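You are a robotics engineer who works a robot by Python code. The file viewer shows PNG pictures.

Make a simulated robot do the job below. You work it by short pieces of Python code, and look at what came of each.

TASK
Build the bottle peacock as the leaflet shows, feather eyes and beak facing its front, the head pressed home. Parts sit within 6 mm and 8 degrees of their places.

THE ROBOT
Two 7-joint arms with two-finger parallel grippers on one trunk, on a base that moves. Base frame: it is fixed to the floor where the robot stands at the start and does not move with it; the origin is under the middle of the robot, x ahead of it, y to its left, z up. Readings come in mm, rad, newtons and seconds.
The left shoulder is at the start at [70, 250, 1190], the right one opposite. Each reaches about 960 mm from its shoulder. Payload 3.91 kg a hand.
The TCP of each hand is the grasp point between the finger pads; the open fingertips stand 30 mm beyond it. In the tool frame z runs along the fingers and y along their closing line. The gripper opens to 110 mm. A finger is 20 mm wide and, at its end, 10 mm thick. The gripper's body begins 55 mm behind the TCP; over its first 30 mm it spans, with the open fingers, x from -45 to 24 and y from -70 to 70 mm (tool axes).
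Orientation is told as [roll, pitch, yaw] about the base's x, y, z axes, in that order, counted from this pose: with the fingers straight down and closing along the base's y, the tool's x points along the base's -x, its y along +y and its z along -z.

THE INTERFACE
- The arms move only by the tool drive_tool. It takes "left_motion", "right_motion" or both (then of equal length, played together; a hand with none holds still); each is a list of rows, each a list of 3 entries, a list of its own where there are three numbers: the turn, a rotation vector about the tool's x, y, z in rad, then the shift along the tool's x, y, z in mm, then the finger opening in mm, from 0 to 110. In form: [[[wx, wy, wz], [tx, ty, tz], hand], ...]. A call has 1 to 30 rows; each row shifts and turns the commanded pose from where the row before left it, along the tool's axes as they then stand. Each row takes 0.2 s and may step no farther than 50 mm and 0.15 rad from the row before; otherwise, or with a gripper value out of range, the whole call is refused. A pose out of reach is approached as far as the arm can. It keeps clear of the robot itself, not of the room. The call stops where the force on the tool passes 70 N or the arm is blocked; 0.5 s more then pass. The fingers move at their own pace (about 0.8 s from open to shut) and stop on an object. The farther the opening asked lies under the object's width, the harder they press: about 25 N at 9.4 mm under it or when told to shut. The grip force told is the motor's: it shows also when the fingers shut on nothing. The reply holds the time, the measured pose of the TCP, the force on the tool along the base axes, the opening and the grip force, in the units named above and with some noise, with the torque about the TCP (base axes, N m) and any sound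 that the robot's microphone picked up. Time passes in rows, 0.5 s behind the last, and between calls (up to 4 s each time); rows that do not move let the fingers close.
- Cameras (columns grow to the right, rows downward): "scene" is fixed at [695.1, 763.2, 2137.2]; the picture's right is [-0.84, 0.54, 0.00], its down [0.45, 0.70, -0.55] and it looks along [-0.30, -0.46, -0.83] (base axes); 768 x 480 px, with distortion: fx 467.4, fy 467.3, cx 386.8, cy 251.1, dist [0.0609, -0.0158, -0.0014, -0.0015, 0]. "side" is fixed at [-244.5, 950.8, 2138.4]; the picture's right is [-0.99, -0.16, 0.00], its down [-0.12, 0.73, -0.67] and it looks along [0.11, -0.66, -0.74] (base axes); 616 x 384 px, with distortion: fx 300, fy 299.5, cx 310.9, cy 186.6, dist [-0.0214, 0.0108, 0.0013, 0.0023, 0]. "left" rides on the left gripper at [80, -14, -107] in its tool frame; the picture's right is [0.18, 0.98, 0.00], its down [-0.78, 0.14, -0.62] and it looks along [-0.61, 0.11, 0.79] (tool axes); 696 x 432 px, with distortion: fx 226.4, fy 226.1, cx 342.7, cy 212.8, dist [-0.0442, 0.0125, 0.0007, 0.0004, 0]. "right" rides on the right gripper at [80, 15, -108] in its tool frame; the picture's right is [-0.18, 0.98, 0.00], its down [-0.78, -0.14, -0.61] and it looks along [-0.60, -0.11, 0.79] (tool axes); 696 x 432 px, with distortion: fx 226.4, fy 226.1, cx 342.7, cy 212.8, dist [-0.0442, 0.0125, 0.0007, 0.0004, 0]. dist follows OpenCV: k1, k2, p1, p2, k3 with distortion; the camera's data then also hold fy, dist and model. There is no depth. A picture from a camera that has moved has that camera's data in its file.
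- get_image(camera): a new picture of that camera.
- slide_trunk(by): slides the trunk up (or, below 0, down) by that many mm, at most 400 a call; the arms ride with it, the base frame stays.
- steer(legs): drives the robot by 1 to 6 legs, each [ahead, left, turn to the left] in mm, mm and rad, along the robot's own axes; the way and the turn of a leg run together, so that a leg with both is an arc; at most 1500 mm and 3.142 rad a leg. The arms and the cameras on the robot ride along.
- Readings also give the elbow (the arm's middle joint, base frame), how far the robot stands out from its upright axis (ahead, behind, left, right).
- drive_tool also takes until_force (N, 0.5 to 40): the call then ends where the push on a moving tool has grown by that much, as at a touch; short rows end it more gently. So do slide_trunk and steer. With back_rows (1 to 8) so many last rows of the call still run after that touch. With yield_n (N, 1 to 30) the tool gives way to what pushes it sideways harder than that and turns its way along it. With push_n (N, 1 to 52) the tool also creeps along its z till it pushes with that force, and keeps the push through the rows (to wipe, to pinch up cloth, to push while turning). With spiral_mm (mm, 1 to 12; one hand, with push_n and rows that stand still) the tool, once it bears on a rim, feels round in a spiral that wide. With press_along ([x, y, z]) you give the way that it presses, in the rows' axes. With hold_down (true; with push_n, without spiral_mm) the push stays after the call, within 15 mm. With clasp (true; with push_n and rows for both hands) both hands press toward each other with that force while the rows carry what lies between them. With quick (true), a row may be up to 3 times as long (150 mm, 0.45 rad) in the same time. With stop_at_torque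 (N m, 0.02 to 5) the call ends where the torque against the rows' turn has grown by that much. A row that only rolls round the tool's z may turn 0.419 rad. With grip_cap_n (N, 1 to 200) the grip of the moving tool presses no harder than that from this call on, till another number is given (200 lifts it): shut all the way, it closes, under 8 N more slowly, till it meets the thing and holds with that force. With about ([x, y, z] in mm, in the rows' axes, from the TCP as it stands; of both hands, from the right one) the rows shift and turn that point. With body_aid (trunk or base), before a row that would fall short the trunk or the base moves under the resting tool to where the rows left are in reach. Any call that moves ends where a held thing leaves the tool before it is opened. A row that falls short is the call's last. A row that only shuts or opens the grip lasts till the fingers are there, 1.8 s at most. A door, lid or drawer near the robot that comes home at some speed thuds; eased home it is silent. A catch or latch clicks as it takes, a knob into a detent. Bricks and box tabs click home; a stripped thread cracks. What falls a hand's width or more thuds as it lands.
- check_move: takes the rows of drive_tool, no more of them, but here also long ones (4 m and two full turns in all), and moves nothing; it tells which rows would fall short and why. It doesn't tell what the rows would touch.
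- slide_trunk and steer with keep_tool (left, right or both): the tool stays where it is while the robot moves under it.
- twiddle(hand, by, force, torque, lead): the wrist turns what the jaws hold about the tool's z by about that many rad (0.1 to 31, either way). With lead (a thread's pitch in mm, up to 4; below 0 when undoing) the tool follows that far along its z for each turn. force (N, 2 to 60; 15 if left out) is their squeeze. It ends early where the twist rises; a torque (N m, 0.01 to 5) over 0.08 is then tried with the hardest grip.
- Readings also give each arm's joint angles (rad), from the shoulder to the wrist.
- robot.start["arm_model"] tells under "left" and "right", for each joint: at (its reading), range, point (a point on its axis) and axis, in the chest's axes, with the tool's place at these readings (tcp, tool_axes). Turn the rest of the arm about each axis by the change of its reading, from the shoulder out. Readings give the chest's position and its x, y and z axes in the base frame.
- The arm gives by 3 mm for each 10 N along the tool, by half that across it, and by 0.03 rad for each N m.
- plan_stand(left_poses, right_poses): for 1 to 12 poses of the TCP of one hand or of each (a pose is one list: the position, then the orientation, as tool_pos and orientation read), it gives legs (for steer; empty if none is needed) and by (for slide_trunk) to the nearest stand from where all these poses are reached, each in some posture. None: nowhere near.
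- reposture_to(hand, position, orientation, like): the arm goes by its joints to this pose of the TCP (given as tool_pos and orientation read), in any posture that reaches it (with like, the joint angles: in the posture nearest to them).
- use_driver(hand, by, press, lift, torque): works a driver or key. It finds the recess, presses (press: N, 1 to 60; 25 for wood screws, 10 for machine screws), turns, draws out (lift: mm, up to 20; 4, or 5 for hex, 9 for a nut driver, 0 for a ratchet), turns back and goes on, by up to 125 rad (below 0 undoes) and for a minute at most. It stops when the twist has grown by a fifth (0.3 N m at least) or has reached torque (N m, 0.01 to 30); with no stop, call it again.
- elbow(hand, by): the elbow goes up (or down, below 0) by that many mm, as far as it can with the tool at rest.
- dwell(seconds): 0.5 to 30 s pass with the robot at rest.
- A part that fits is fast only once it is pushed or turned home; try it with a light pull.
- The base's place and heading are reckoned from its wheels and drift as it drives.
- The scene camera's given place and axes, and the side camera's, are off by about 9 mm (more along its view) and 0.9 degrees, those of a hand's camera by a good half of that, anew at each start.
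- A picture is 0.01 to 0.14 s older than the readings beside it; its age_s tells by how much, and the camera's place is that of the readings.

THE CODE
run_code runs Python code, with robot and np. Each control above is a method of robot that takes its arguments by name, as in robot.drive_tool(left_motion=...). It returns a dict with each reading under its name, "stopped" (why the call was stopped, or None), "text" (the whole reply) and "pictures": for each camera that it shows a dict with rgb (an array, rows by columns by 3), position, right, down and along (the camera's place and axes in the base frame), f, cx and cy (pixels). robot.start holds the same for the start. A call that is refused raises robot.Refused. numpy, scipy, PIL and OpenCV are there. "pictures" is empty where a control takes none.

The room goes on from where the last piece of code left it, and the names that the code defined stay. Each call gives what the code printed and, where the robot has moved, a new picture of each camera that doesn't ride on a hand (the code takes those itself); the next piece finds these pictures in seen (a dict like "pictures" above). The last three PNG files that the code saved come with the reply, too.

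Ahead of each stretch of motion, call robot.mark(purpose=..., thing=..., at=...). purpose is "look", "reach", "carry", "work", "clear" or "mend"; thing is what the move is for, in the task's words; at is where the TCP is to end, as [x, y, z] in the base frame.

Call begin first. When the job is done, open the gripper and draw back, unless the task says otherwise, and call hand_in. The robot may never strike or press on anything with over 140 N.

Request:
begin()

```text
The code runs in /workdir/runs/start0.
time: 0.0
left_tool_pos: [571.2, 312.4, 1142.7]
left_orientation: [0.0, 0.001, 0.0]
left_ft_force: [0.3, 0.0, 0.7]
left_torque: [-0.01, 0.01, -0.01]
left_width: 109.6
left_grip_force: 0.1
left_joint angles: [1.487, 0.899, -1.065, 1.765, -1.539, 2.011, -2.281]
left_elbow: [331.5, 554.2, 1177.7]
right_tool_pos: [398.4, -145.0, 1113.9]
right_orientation: [0.001, 0.001, -0.001]
right_ft_force: [-0.3, 1.0, 0.0]
right_torque: [-0.03, 0.03, 0.02]
right_width: 109.9
right_grip_force: 0.0
right_joint angles: [1.456, 0.677, -1.065, 2.278, -1.353, 1.957, -1.52]
right_elbow: [390.7, -488.0, 1163.4]
trunk travel left (down, up): [-625.0, 315.0]
robot x, y, heading: [-1.0, -2.6, -0.004]
stands out: [628.0, 290.0, 637.0, 568.0]
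chest position: [4.3, -0.2, 1190.2]
chest axes: [[1.0, 0.0, -0.0038], [0.0, 1.0, -0.0005], [0.0038, 0.0005, 1.0]]
at 0 s; pictures: scene, side
```

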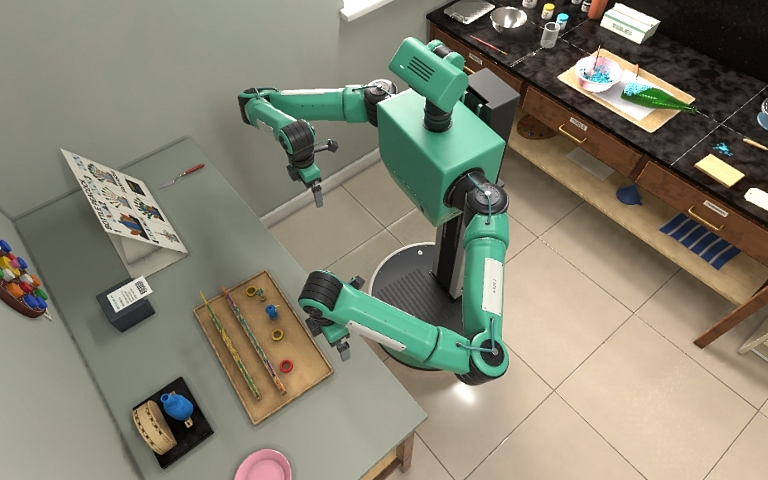

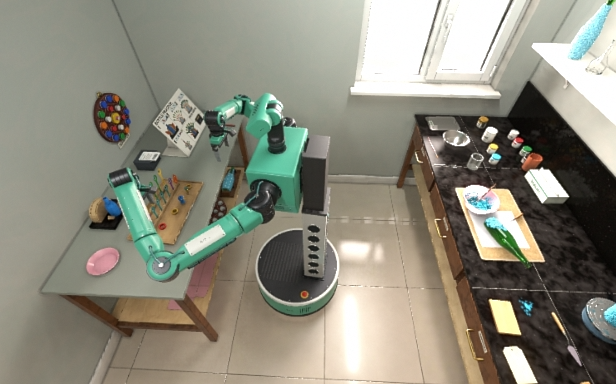

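```python
from PIL import Image
import cv2, json
print(robot.start.keys())
def save(p,name,crop=None,scale=1):
    im=Image.fromarray(p['rgb'])
    if crop: im=im.crop(crop)
    if scale!=1: im=im.resize((int(im.width*scale),int(im.height*scale)),Image.LANCZOS)
    im.save(name)
S0=robot.start['pictures']
print({k:{kk:vv for kk,vv in v.items() if kk!='rgb'} for k,v in S0.items()})
L0=robot.get_image(camera='left'); R0=robot.get_image(camera='right')
print(L0.keys()); print(L0.get('text'))
```

```text
dict_keys(['stopped', 'text', 'time', 'left_tool_pos', 'left_orientation', 'left_ft_force', 'left_torque', 'left_width', 'left_grip_force', 'left_joint angles', 'left_elbow', 'right_tool_pos', 'right_orientation', 'right_ft_force', 'right_torque', 'right_width', 'right_grip_force', 'right_joint angles', 'right_elbow', 'trunk travel left (down, up)', 'robot x, y, heading', 'stands out', 'chest position', 'chest axes', 'pictures', 'arm_model'])
{'scene': {'position': array([ 695.1,  763.2, 2137.2]), 'right': array([-0.839 ,  0.5441,  0.    ]), 'down': array([ 0.4542,  0.7003, -0.5507]), 'along': array([-0.2996, -0.462 , -0.8347]), 'f': 467.4, 'cx': 386.8, 'cy': 251.1, 'fy': 467.3, 'dist': array([ 0.0609, -0.0158, -0.0014, -0.0015,  0.    ]), 'model': 'radial', 'age_s': 0.055}, 'right': {'position': array([ 317.9, -129.5, 1221.3]), 'right': array([1.785e-01, 9.839e-01, 6.000e-04]), 'down': array([ 0.7755, -0.141 ,  0.6153]), 'along': array([ 0.6055, -0.1094, -0.7882]), 'f': 226.4, 'cx': 342.7, 'cy': 212.8, 'fy': 226.1, 'dist': array([-0.0442,  0.0125,  0.0007,  0.0004,  0.    ]), 'model': 'radial', 'age_s': 0.04}, 'left': {'position': array([ 489.8,  297.9, 1252.7]), 'right': array([-1.778e-01,  9.841e-01,  6.000e-04]), 'down': array([0.7761, 0.14  , 0.6149]), 'along': array([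 0.605 ,  0.1098, -0.7886]), 'f': 226.4, 'cx': 342.7, 'cy': 212.8, 'fy': 226.1, 'dist': array([-0.0442,  0.0125,  0.0007,  0.0004,  0.    ]), 'model': 'radial', 'age_s': 0.021}, 'side': {'position': array([-244.5,  950.8, 2138.4]), 'right': array([-0.9866, -0.1634,  0.    ]), 'down': array([-0.1208,  0.7297, -0.673 ]), 'along': array([ 0.1099, -0.664 , -0.7396]), 'f': 300.0, 'cx': 310.9, 'cy': 186.6, 'fy': 299.5, 'dist': array([-0.0214,  0.0108,  0.0013,  0.0023,  0.    ]), 'model': 'radial', 'age_s': 0.051}}
dict_keys(['stopped', 'text', 'taken', 'pictures'])
taken
at 0 s; pictures: none, as the robot has not moved
```

```python
print(L0['pictures'].keys(), L0['taken'])
l0=L0['pictures']['left']; r0=R0['pictures']['right']
save(l0,'l.png',scale=2); save(r0,'r.png',scale=2)
save(S0['scene'],'s.png',crop=(40,130,360,480),scale=4)
```

```text
dict_keys(['left'])
at 0 s; pictures: l.png, r.png, s.png
```

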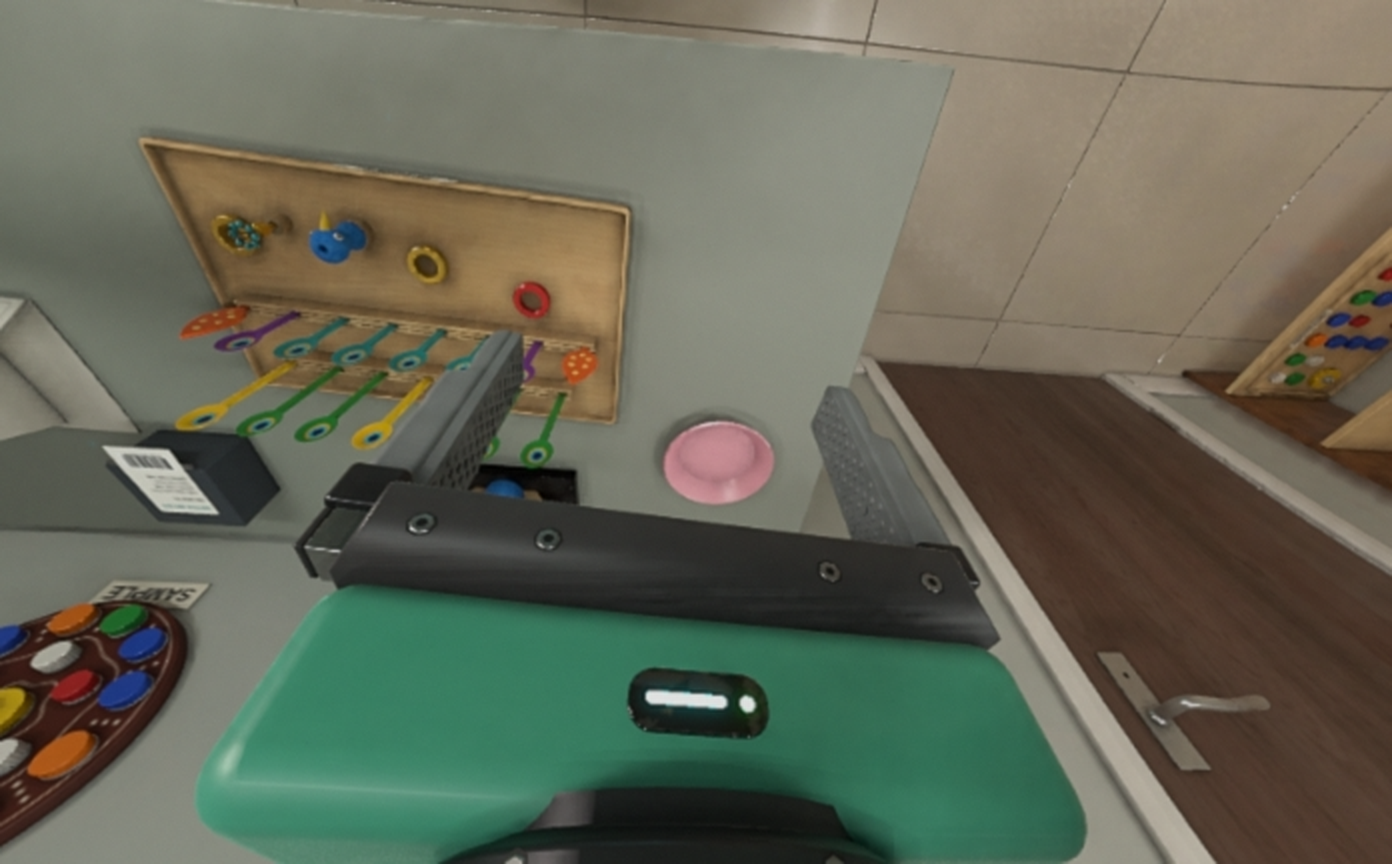

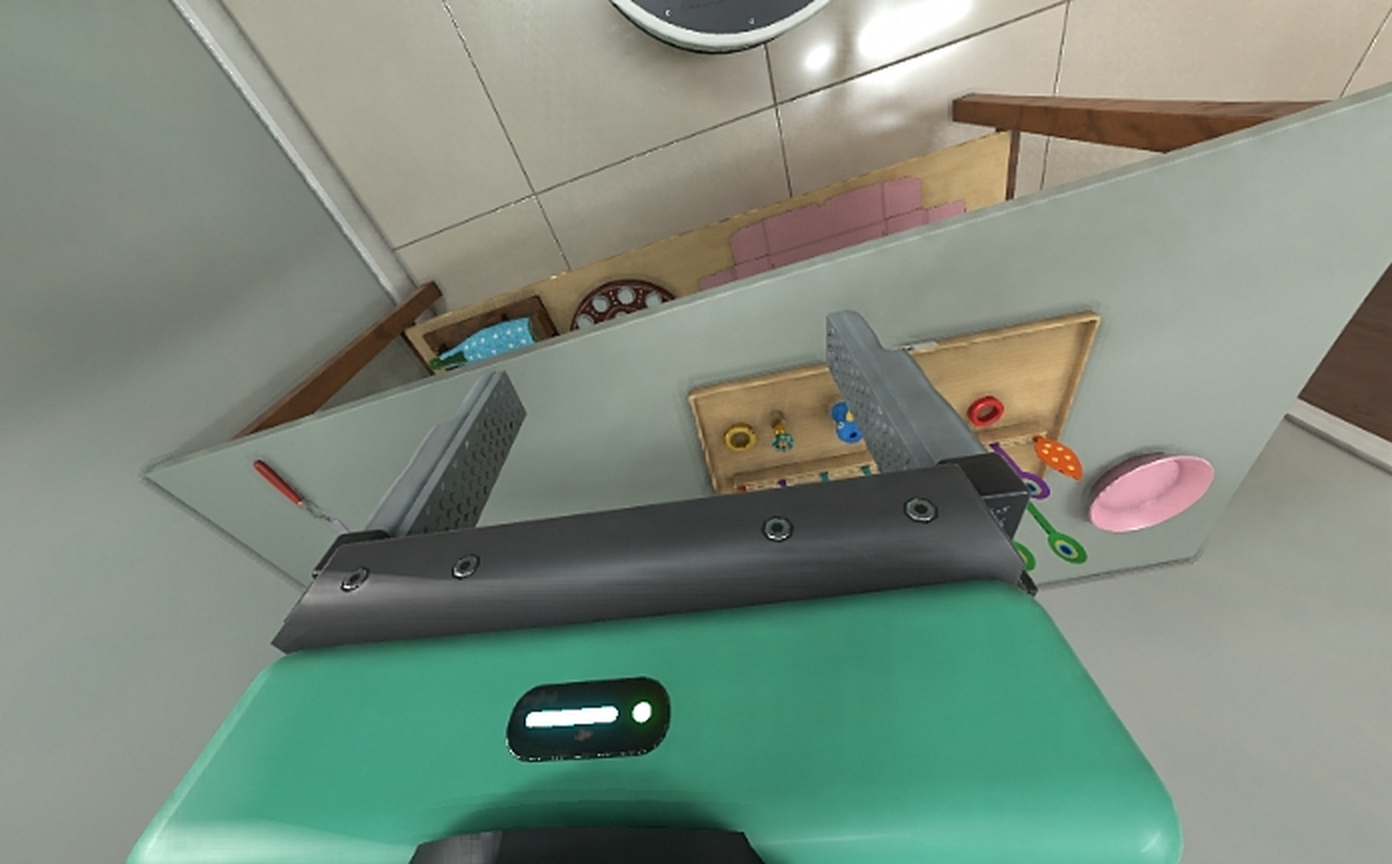

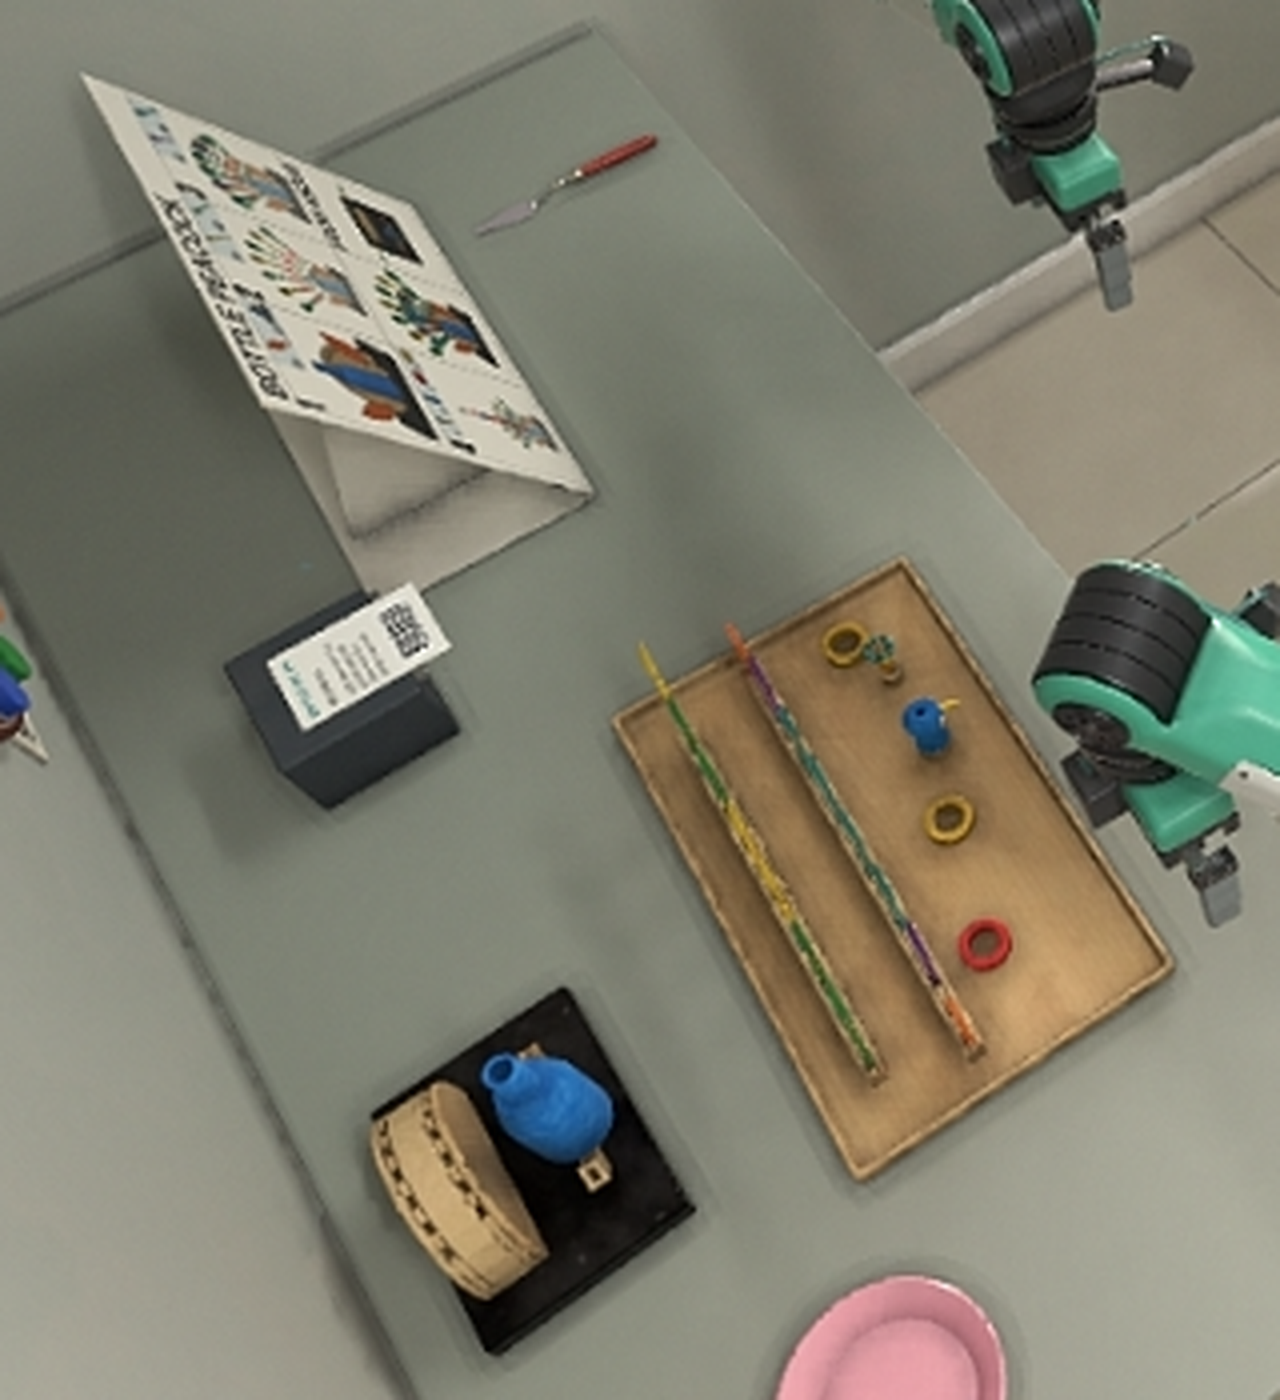

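```python
save(S0['side'],'sd.png',crop=(70,70,250,290),scale=6)
save(l0,'l.png',crop=(60,50,340,260),scale=5)
save(S0['scene'],'s.png',crop=(55,140,200,290),scale=8)
```

```text
at 0 s; pictures: sd.png, l.png, s.png
```

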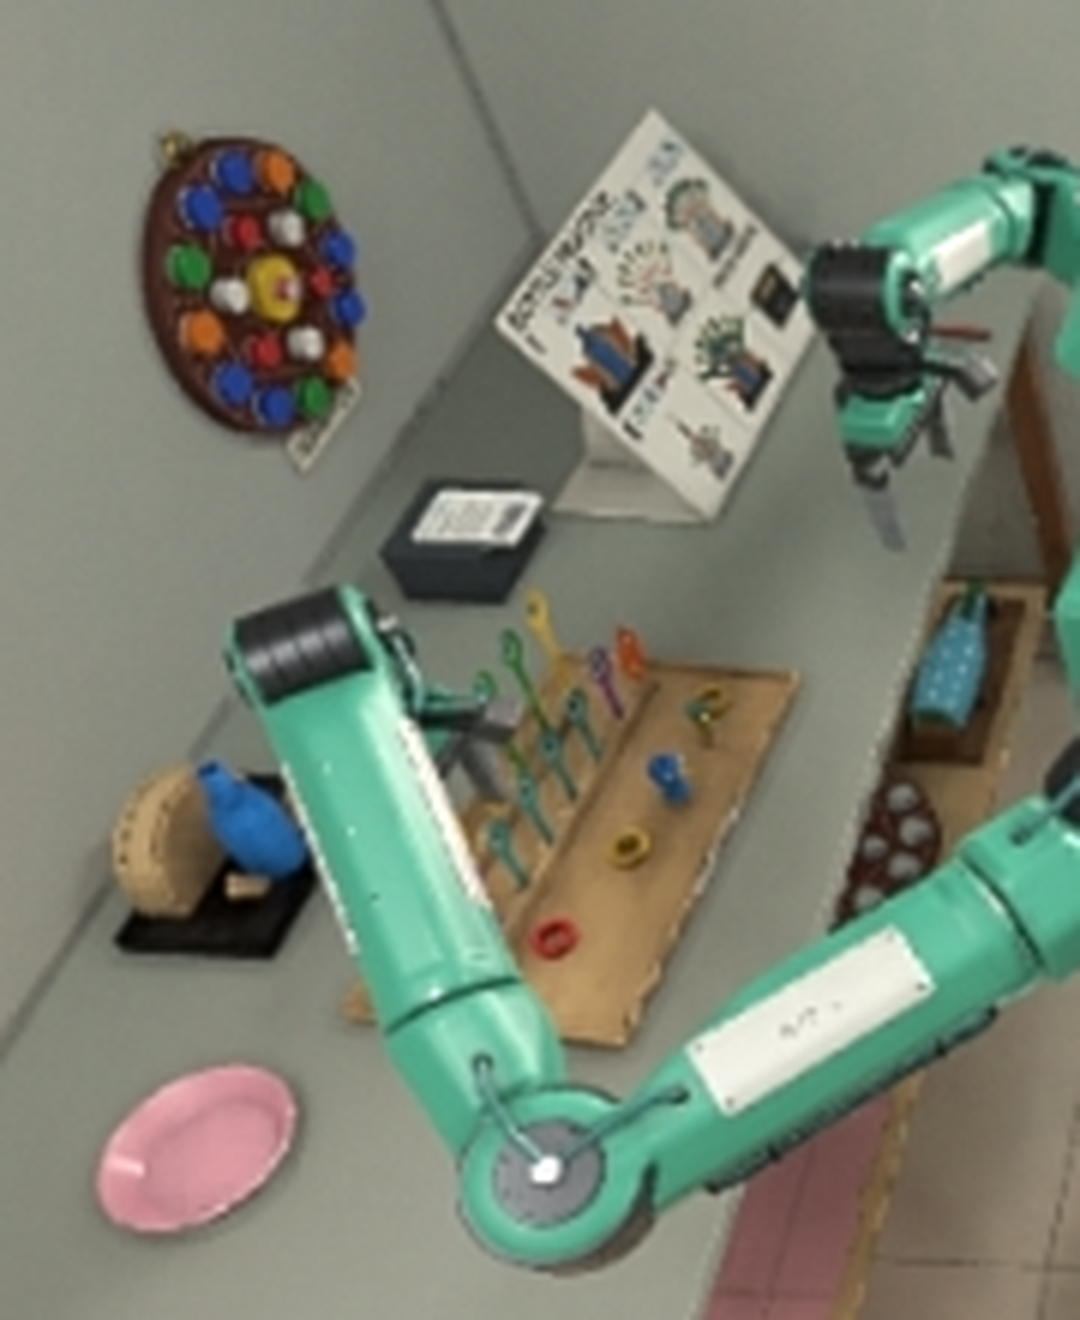

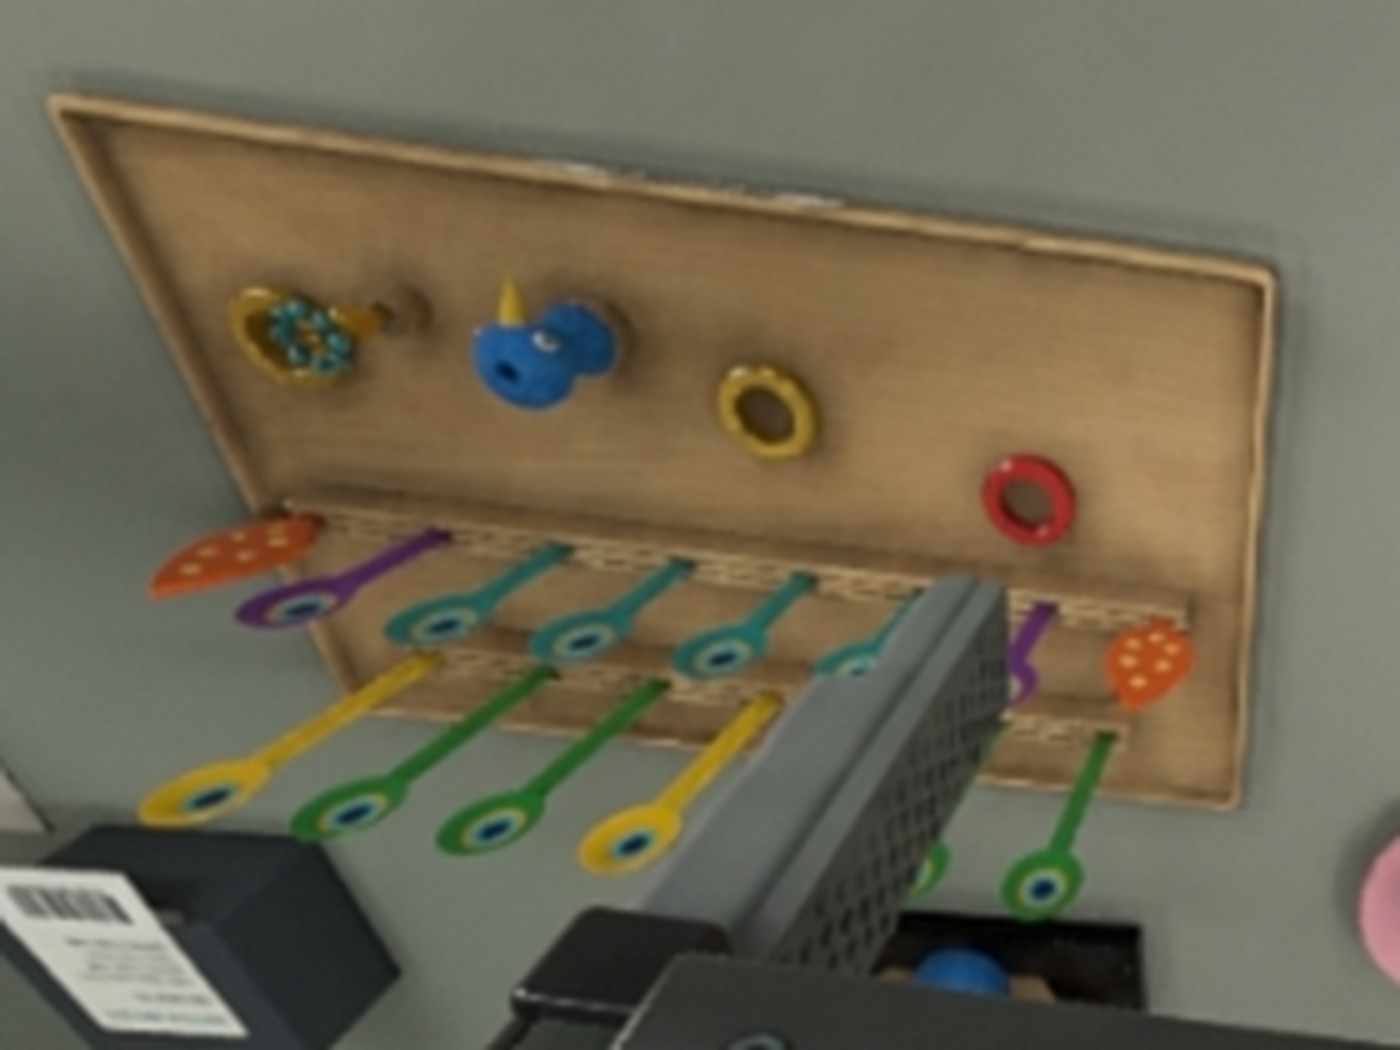

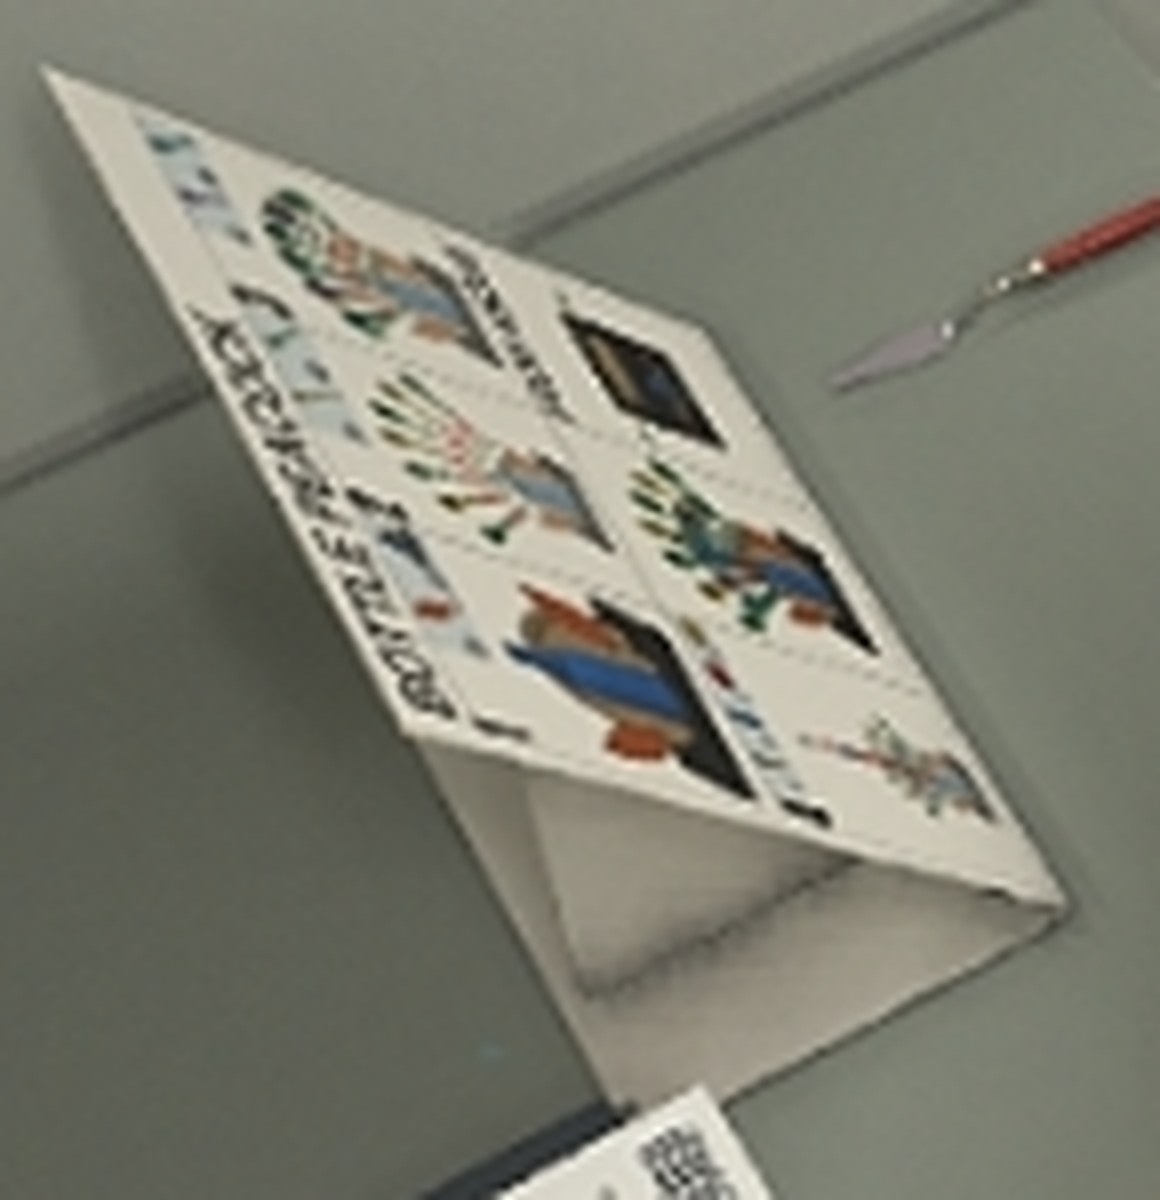

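```python
from scipy.spatial.transform import Rotation as Rot
from scipy.optimize import least_squares
np.set_printoptions(precision=3,suppress=True,linewidth=150)
def Kof(p): return np.array([[p['f'],0,p['cx']],[0,p['fy'],p['cy']],[0,0,1.]])
def Rof(p):
    M=np.array([p['right'],p['down'],p['along']],float).T
    U,_,Vt=np.linalg.svd(M); return U@Vt
def ray(p,uv):
    n=cv2.undistortPointsIter(np.array([[uv]],float),Kof(p),np.array(p['dist'],float),None,None,(3,50,1e-9))[0,0]
    d=Rof(p)@np.array([n[0],n[1],1.]); return np.array(p['position'],float),d/np.linalg.norm(d)
def proj(p,X):
    X=np.atleast_2d(np.array(X,float)); c=(X-np.array(p['position']))@Rof(p)
    uv,_=cv2.projectPoints(c.reshape(-1,1,3),np.zeros(3),np.zeros(3),Kof(p),np.array(p['dist'],float))
    return uv.reshape(-1,2).squeeze()
def tri(*obs):
    A=np.zeros((3,3));b=np.zeros(3)
    for p,uv in obs:
        o,d=ray(p,uv);M=np.eye(3)-np.outer(d,d);A+=M;b+=M@o
    X=np.linalg.solve(A,b)
    return X,[np.round(proj(p,X)-uv,1) for p,uv in obs]
def onz(p,uv,z):
    o,d=ray(p,uv); return o+d*(z-o[2])/d[2]
def cr(uv,crop,s): return (crop[0]+(uv[0]+.5)/s-.5, crop[1]+(uv[1]+.5)/s-.5)
sc=S0['scene'];sd=S0['side']
c1=lambda u,v:cr((u,v),(40,130),4)
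c2=lambda u,v:cr((u,v),(70,70),6)
c3=lambda u,v:cr((u,v),(60,50),5)
c4=lambda u,v:cr((u,v),(0,0),2)
print('red ring',tri((sc,c1(985,944)),(sd,c2(553,938)),(l0,c3(1029,498)),(r0,c4(986,410))))
print('red ring hands',tri((l0,c3(1029,498)),(r0,c4(986,410))))
print('gold ring',tri((sc,c1(949,819)),(sd,c2(628,847)),(l0,c3(767,411))))
print('gold ring2',tri((sc,c1(846,644)),(l0,c3(292,338)),(r0,c4(740,437))))
print('head top',tri((sc,c1(921,711)),(l0,c3(508,372)),(r0,c4(852,434))))
print('tray c1',tri((sc,c1(903,559)),(sd,c2(798,676)),(l0,c3(52,100)),(r0,c4(690,391))))
print('tray c2',tri((sc,c1(1172,964)),(sd,c2(625,1043)),(l0,c3(1274,272)),(r0,c4(1099,314))))
print('tray c3',tri((sc,c1(861,1177)),(sd,c2(345,1018)),(l0,c3(1240,805))))
print('leaf TL',tri((sc,c1(263,404)),(sd,c2(497,326))))
print('leaf TR',tri((sc,c1(82,74)),(sd,c2(653,109))))
print('leaf BL',tri((sc,c1(592,492)),(sd,c2(712,518))))
print('bottle top',tri((sc,c1(502,1071)),(sd,c2(210,770))))
print('base corner',tri((sc,c1(692,1208)),(sd,c2(276,950)),(l0,c3(1142,928))))
print('base corner',tri((sc,c1(495,1352)),(sd,c2(118,942))))
print('table corner',tri((sc,(428,416)),(l0,c4(952,68))))
print('table corner',tri((sc,c1(592,25)),(r0,c4(145,472))))
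print(robot.start['arm_model'])
```

```text
red ring (array([694.15 , 175.974, 794.477]), [array([-6.8, -3.9]), array([1.5, 2.4]), array([ 2.8, -3. ]), array([3.9, 2.3])])
red ring hands (array([699.479, 170.447, 786.406]), [array([ 1.2, -2.5]), array([-0.7,  2.4])])
gold ring (array([661.101,  94.954, 837.68 ]), [array([-2.3, -5.6]), array([-1.1,  1.8]), array([ 4.4, -0.7])])
gold ring2 (array([ 675.543, -115.958,  787.19 ]), [array([-5.6, -3.3]), array([ 3.5, -4.5]), array([ 4.2, -2.1])])
head top (array([653.852,   3.496, 836.171]), [array([-5.9, -2.6]), array([ 4.2, -5.4]), array([ 4.1, -1.7])])
tray c1 (array([ 602.736, -164.154,  796.471]), [array([-6. , -4.3]), array([1.5, 2.3]), array([-0.7, -4.6]), array([5.3, 1.8])])
tray c2 (array([585.59 , 266.57 , 791.596]), [array([-6.3, -3.2]), array([0.6, 2.5]), array([ 2.6, -5.3]), array([3.3, 2.2])])
tray c3 (array([828.55 , 287.631, 815.454]), [array([-4.9, -5.1]), array([0.3, 1. ]), array([ 6. , -0.8])])
leaf TL (array([ 924.003, -323.834, 1075.5  ]), [array([-2.3, -6. ]), array([-0.8,  2.8])])
leaf TR (array([ 949.409, -717.536, 1081.804]), [array([-3.2, -7.4]), array([-0.6,  3.4])])
leaf BL (array([ 778.313, -331.917,  834.644]), [array([-1.7, -5.2]), array([-0.9,  2.6])])
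bottle top (array([961.296, 169.016, 971.974]), [array([-1.3, -5.3]), array([-1.4,  2.3])])
base corner (array([926.947, 240.253, 814.716]), [array([-4.2, -6.9]), array([0.2, 2.2]), array([4.3, 0.7])])
base corner (array([1046.724,  276.783,  850.353]), [array([-1. , -5.5]), array([-1.6,  2.3])])
table corner (array([420.68 , 533.312, 747.125]), [array([-4.6,  2.4]), array([ 6.1, -9.8])])
table corner (array([ 580.784, -875.41 ,  811.543]), [array([ 0. , -2.3]), array([ 5.4, -0.8])])
{'left': {'at': [1.4872, 0.89797, -1.06483, 1.76383, -1.53921, 2.01114, -2.28184], 'range': [[-1.15192, 2.96706], [-0.40143, 2.56563], [-2.56563, 2.56563], [0.03491, 2.51327], [-2.86234, 2.86234], [-2.00713, 2.00713], [-3.00197, 3.00197]], 'point': [[65.5, 173.8, 0.7], [65.5, 249.4, 0.7], [140.0, 343.3, -5.2], [328.4, 551.4, -10.4], [413.0, 483.5, 41.1], [560.9, 311.1, 149.2], [561.3, 311.1, 94.2]], 'axis': [[0.0, -1.0, -0.0005], [0.0797, -0.0005, 0.9968], [-0.6212, -0.7821, 0.0493], [0.3081, -0.3016, -0.9023], [-0.588, 0.6853, -0.4298], [0.7573, 0.6531, 0.0052], [-0.0065, -0.0005, 1.0]], 'slides': [False, False, False, False, False, False, False], 'tcp': [562.1, 311.2, -40.8], 'tool_axes': [[-1.0, -0.0005, -0.0065], [-0.0005, 1.0, 0.0005], [0.0065, 0.0005, -1.0]]}, 'right': {'at': [1.45578, 0.67666, -1.06552, 2.27853, -1.35228, 1.95651, -1.52053], 'range': [[-1.15192, 2.96706], [-0.40143, 2.56563], [-2.56563, 2.56563], [0.03491, 2.51327], [-2.86234, 2.86234], [-2.00713, 2.00713], [-3.00197, 3.00197]], 'point': [[65.5, -175.0, 0.5], [65.5, -250.6, 0.5], [158.5, -325.7, -10.0], [387.4, -487.4, -25.9], [401.2, -378.5, 22.8], [388.8, -145.7, 117.4], [389.2, -145.7, 62.4]], 'axis': [[0.0, -1.0, -0.0005], [-0.1111, 0.0005, -0.9938], [0.7749, -0.6261, -0.0869], [-0.2041, -0.3779, 0.9031], [-0.0491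, 0.9253, 0.3761], [-0.9987, -0.0502, -0.0067], [0.0067, 0.0002, -1.0]], 'slides': [False, False, False, False, False, False, False], 'tcp': [390.1, -145.7, -72.6], 'tool_axes': [[-1.0, -0.0001, -0.0067], [-0.0001, 1.0, 0.0002], [0.0067, 0.0002, -1.0]]}}
at 0 s; pictures: none, as the robot has not moved
```

```python
for p in (l0,r0): print({k:v for k,v in p.items() if k!='rgb'})
R00=np.diag([-1.,1,-1])
def Rtool(o): return Rot.from_euler('xyz',o).as_matrix()@R00
def rpy(R): return Rot.from_matrix(R@R00.T).as_euler('xyz')
PIC={'sc0':('scene',sc),'sd0':('side',sd),'l0':('left',l0),'r0':('right',r0)}
OBS={}
def ob(name,**kw): OBS.setdefault(name,{}).update(kw)
ob('red',sc0=c1(985,944),sd0=c2(553,938),l0=c3(1029,498),r0=c4(986,410))
ob('gold1',sc0=c1(949,819),sd0=c2(628,847),l0=c3(767,411))
ob('gold2',sc0=c1(846,644),l0=c3(292,338),r0=c4(740,437))
ob('headtop',sc0=c1(921,711),l0=c3(508,372),r0=c4(852,434))
ob('t1',sc0=c1(903,559),sd0=c2(798,676),l0=c3(52,100),r0=c4(690,391))
ob('t2',sc0=c1(1172,964),sd0=c2(625,1043),l0=c3(1274,272),r0=c4(1099,314))
ob('t3',sc0=c1(861,1177),sd0=c2(345,1018),l0=c3(1240,805))
ob('lTL',sc0=c1(263,404),sd0=c2(497,326))
ob('lTR',sc0=c1(82,74),sd0=c2(653,109))
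ob('lBL',sc0=c1(592,492),sd0=c2(712,518))
ob('btop',sc0=c1(502,1071),sd0=c2(210,770))
ob('b1',sc0=c1(692,1208),sd0=c2(276,950),l0=c3(1142,928))
ob('b2',sc0=c1(495,1352),sd0=c2(118,942))
ob('tabR',sc0=c1(592,25),r0=c4(145,472))
ob('tabL',sc0=(428,416),l0=c4(952,68),sd0=(184,300))
CAMS=['scene','side','left','right']
CORR={c:np.zeros(6) for c in CAMS}
def fix(p,cam,corr=None):
    c=CORR[cam] if corr is None else corr
    R=Rof(p); q=dict(p); R2=R@Rot.from_rotvec(c[:3]).as_matrix()
    q['position']=np.array(p['position'])+R@c[3:]; q['right'],q['down'],q['along']=R2.T
    return q
def ba():
    names=list(OBS); X0=[tri(*[(fix(PIC[k][1],PIC[k][0]),uv) for k,uv in OBS[n].items()])[0] for n in names]
    def res(x):
        C={c:x[6*i:6*i+6] for i,c in enumerate(CAMS)}; P={k:fix(p,c,C[c]) for k,(c,p) in PIC.items()}
        r=[]
        for j,n in enumerate(names):
            for k,uv in OBS[n].items(): r+=list((proj(P[k],x[24+3*j:27+3*j])-uv)/0.6)
        for c in CAMS:
            s=1 if c in('scene','side') else .55
            r+=list(C[c][:3]/(0.011*s))+list(C[c][3:]/(6*s))
        return np.array(r)
    s=least_squares(res,np.concatenate([CORR[c] for c in CAMS]+X0),loss='soft_l1',x_scale=[.01,.01,.01,5,5,5]*4+[5]*(3*len(names)))
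    for i,c in enumerate(CAMS): CORR[c]=s.x[6*i:6*i+6]
    return {n:s.x[24+3*j:27+3*j] for j,n in enumerate(names)},s
PT,s=ba()
for n in PT: print(n,PT[n],[np.round(proj(fix(PIC[k][1],PIC[k][0]),PT[n])-uv,1) for k,uv in OBS[n].items()])
print(CORR)
```

```text
{'position': array([ 489.8,  297.9, 1252.7]), 'right': array([-0.178,  0.984,  0.001]), 'down': array([0.776, 0.14 , 0.615]), 'along': array([ 0.605,  0.11 , -0.789]), 'f': 226.4, 'cx': 342.7, 'cy': 212.8, 'fy': 226.1, 'dist': array([-0.044,  0.013,  0.001,  0.   ,  0.   ]), 'model': 'radial', 'age_s': 0.021}
{'position': array([ 317.9, -129.5, 1221.3]), 'right': array([0.178, 0.984, 0.001]), 'down': array([ 0.775, -0.141,  0.615]), 'along': array([ 0.606, -0.109, -0.788]), 'f': 226.4, 'cx': 342.7, 'cy': 212.8, 'fy': 226.1, 'dist': array([-0.044,  0.013,  0.001,  0.   ,  0.   ]), 'model': 'radial', 'age_s': 0.04}
red [699.252 167.883 785.027] [array([ 0.3, -0.3]), array([0.8, 0.1]), array([0.3, 0.3]), array([-0.2,  0.3])]
gold1 [678.982  61.559 787.407] [array([-0.1, -0.4]), array([0.4, 0.1]), array([0.2, 0.2])]
gold2 [ 683.206 -128.458  784.716] [array([-0.3, -0.1]), array([-0.1,  0.2]), array([ 0.2, -0.9])]
headtop [660.199  -7.004 835.844] [array([-0.4,  0.1]), array([-0.2,  0.1]), array([ 0.2, -0.5])]
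t1 [ 608.892 -178.422  784.246] [array([-0.2, -0.2]), array([ 0.5, -0.2]), array([ 0.3, -0.4]), array([0.1, 0.6])]
t2 [589.435 260.56  785.   ] [array([0.7, 0. ]), array([-0.3,  0.1]), array([-0.1, -0.1]), array([-0.1,  0.3])]
t3 [845.172 272.984 787.629] [array([-0. ,  0.1]), array([ 0.1, -0.8]), array([ 0.2, -0.1])]
lTL [ 952.31  -379.083 1037.401] [array([0. , 0.1]), array([ 0. , -0.1])]
lTR [ 979.414 -791.96  1043.031] [array([-0., -0.]), array([-0. ,  0.1])]
lBL [ 803.248 -389.474  784.097] [array([0., 0.]), array([ 0. , -0.1])]
btop [993.378 133.672 926.753] [array([-0. , -0.1]), array([-0.1,  0.2])]
b1 [950.308 224.182 780.388] [array([ 0.2, -0. ]), array([-0.4,  0.9]), array([-0.4,  0.1])]
b2 [1086.405  243.271  795.091] [array([-0.1, -0.1]), array([-0.1,  0.3])]
tabR [ 598.169 -951.776  782.8  ] [array([-0. ,  0.2]), array([-0.1,  0. ])]
tabL [427.196 518.96  759.572] [array([0.1, 1. ]), array([-0.1, -0.4]), array([-1.4, -0.8])]
{'scene': array([ 0.005, -0.015,  0.011, -0.802, -2.689, -4.631]), 'side': array([-0.008,  0.005,  0.002, -1.294, -0.493,  0.087]), 'left': array([ 0.004,  0.004, -0.008, -0.53 , -6.017, -1.498]), 'right': array([-0.003, -0.007,  0.004,  1.945,  1.327,  2.26 ])}
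at 0 s; pictures: none, as the robot has not moved
```

```python
ST={k:v for k,v in robot.start.items() if k!='pictures'}
def pose(h,st=None):
    st=st or ST
    return np.array(st[h+'_tool_pos'],float),Rtool(st[h+'_orientation'])
HE={}
for h,p in (('left',l0),('right',r0)):
    P,R=pose(h); HE[h]=(R.T@(p['position']-P),R.T@Rof(p)); print(h,HE[h])
def vcam(h,P,R):
    q=dict(l0); q['position']=P+R@HE[h][0]; q['right'],q['down'],q['along']=(R@HE[h][1]).T; return fix(q,h)
def preview(h,P,R,polys,name,bg=None):
    im=(bg if bg is not None else (r0 if h=='right' else l0)['rgb']).copy(); c=vcam(h,P,R)
    for pl in polys:
        pl=np.array(pl,float); pts=np.concatenate([np.linspace(a,b,10) for a,b in zip(pl[:-1],pl[1:])])
        cv2.polylines(im,[np.round(proj(c,pts)).astype(np.int32)],False,(255,0,0),1)
    Image.fromarray(im).save(name)
def rows_from(P0,R0,poses,hands):
    rows=[];P,R=P0,R0
    for (P1,R1),w in zip(poses,hands):
        rows.append([Rot.from_matrix(R.T@R1).as_rotvec().tolist(),(R.T@(P1-P)).tolist(),float(w)]);P,R=P1,R1
    return rows
TL,TR,BL=PT['lTL'],PT['lTR'],PT['lBL'];BR=BL+TR-TL
cen=(TR+BL)/2; nrm=np.cross(TR-TL,TL-BL);nrm/=np.linalg.norm(nrm);print(cen,nrm)
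R=Rtool([0,-0.95,0.15]); camp=cen+nrm*250+np.array([0,0,20]); P=camp-R@HE['right'][0]; print(P,(P+30*R[:,2]-cen)@nrm)
preview('right',P,R,[[TL,TR,BR,BL,TL],[(TL+BL)/2,(TR+BR)/2]],'p.png')
P0,R0=pose('right')
print(robot.check_move(right_motion=rows_from(P0,R0,[(P,R)],[110]))['text'])
```

```text
left (array([  81.51 ,  -14.5  , -109.919]), array([[ 0.178, -0.775, -0.606],
       [ 0.984,  0.14 ,  0.11 ],
       [-0.   , -0.616,  0.788]]))
right (array([  80.623,   15.527, -107.304]), array([[-0.178, -0.775, -0.606],
       [ 0.984, -0.14 , -0.11 ],
       [ 0.   , -0.616,  0.788]]))
[ 891.331 -590.717  913.564] [-0.86  -0.05   0.508]
[ 811.35  -598.398 1063.742] 115.66071864538733
right hand would fall short: row 1 (row 1: joint 7 at its end (1 is at the shoulder); short by 91.0 mm and 0.14 rad; another posture of the arm reaches the last pose; with body_aid the robot looks for a place from which the rows are in reach)
at 0 s; pictures: scene, side, p.png
```

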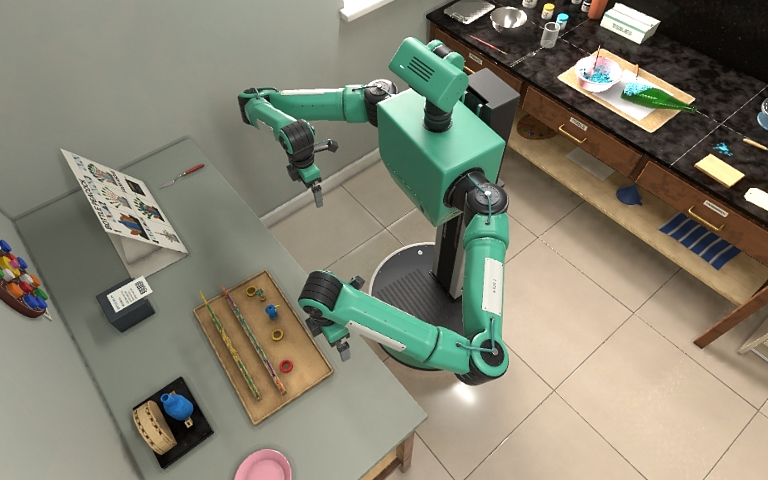

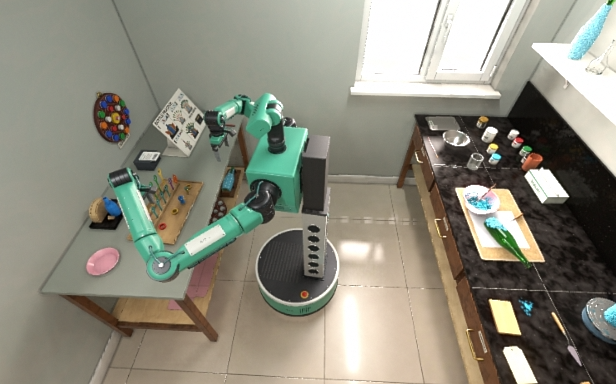

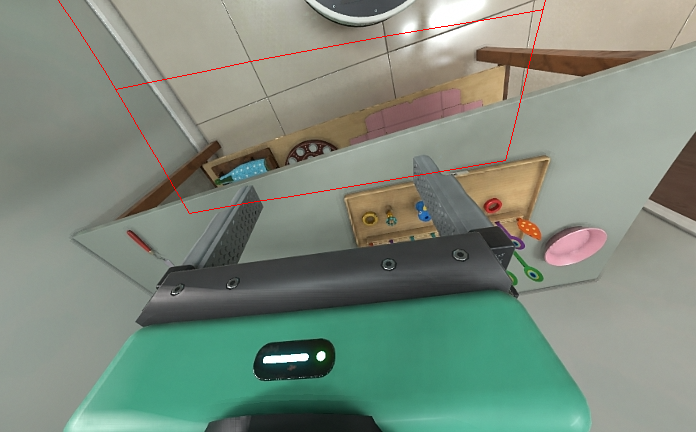

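```python
F=lambda k: fix(PIC[k][1],PIC[k][0])
zt=775
for n,uv in dict(back1=c1(0,560),back2=c1(200,985),back3=c1(410,1398),right1=c1(0,305),tabR=c1(592,25),front1=c1(880,355),front2=(428,416),left1=(365,475),box1=c1(327,808),box2=c1(460,730),
    b1=c1(694,1210),b0=c1(567,990),b2=c1(495,1354),plate=c1(900,1380)).items(): print(n,onz(F('sc0'),uv,zt))
print('side',[onz(F('sd0'),uv,zt) for uv in [(41,292),(184,300),c2(0,1060),c2(540,235),c2(1030,330)]])
print('left',[onz(F('l0'),uv,zt) for uv in [c4(952,68),c4(300,6),c4(802,528),c4(100,532)]])
print('right',[onz(F('r0'),uv,zt) for uv in [c4(145,472),c4(700,290),c4(1390,85),c4(1195,560),c4(1045,583)]])
print('floor legs',[onz(F('sd0'),uv,0) for uv in [(214,340),(128,335)]],[onz(F('r0'),uv,0) for uv in [c4(955,97),c4(437,285),c4(720,52)]])
print('shelf', tri((F('r0'),c4(1012,130)),(F('sd0'),(200,327))))
print('boxtop',tri((F('sc0'),c1(282,770)),(F('sd0'),c2(381,552))), tri((F('sc0'),c1(452,646)),(F('sd0'),c2(527,546))))
AM=robot.start['arm_model']
def fk(h,q):
    m=AM[h];R=np.eye(3);t=np.zeros(3);pts=[]
    for i in range(7):
        a=np.array(m['axis'][i]);a=a/np.linalg.norm(a);p=np.array(m['point'][i]);pts.append(R@p+t)
        Ri=Rot.from_rotvec(a*(q[i]-m['at'][i])).as_matrix();t=t+R@(p-Ri@p);R=R@Ri
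    return R@np.array(m['tcp'])+t,R@np.array(m['tool_axes']).T,np.array(pts)
for h in('left','right'):
    print(fk(h,ST[h+'_joint angles'])[0]); q=list(AM[h]['at']);q[3]=0.035; pts=fk(h,q)[2];print(np.linalg.norm(pts[5]-pts[1]))
```

```text
back1 [1238.066 -603.278  775.   ]
back2 [1192.698 -130.642  775.   ]
back3 [1146.351  232.074  775.   ]
right1 [1180.146 -897.242  775.   ]
tabR [ 597.083 -962.793  775.   ]
front1 [ 531.582 -398.091  775.   ]
front2 [428.817 519.342 775.   ]
left1 [655.935 549.481 775.   ]
box1 [1077.331 -222.402  775.   ]
box2 [ 971.171 -232.305  775.   ]
b1 [951.034 223.934 775.   ]
b0 [972.198  23.325 775.   ]
b2 [1092.583  237.122  775.   ]
plate [876.693 401.687 775.   ]
side [array([1093.986,  600.88 ,  775.   ]), array([411.618, 526.335, 775.   ]), array([1129.763,  359.535,  775.   ]), array([1282.774, -891.684,  775.   ]), array([ 564.243, -790.288,  775.   ])]
left [array([429.471, 512.502, 775.   ]), array([488.765, -14.389, 775.   ]), array([1014.654,  587.102,  775.   ]), array([1255.7  , -574.843,  775.   ])]
right [array([ 603.094, -966.132,  775.   ]), array([ 493.881, -147.134,  775.   ]), array([428.089, 417.078, 775.   ]), array([1107.716,  603.708,  775.   ]), array([1129.556,  366.997,  775.   ])]
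floor legs [array([472.911, 502.49 ,   0.   ]), array([1053.327,  568.108,    0.   ])] [array([456.333, 451.855,   0.   ]), array([ 640.196, -898.692,    0.   ]), array([286.573, -51.129,   0.   ])]
shelf (array([516.054, 484.438, 188.16 ]), [array([0.3, 1.7]), array([1.1, 0. ])])
boxtop (array([1075.104, -218.245,  850.567]), [array([-0.1, -0.2]), array([-0. ,  0.1])]) (array([ 941.309, -266.166,  834.375]), [array([-0. , -0.1]), array([-0. ,  0.1])])
[561.77  311.434 -40.958]
770.6010158536982
[ 390.465 -145.881  -72.347]
770.564536923662
at 0 s; pictures: none, as the robot has not moved
```

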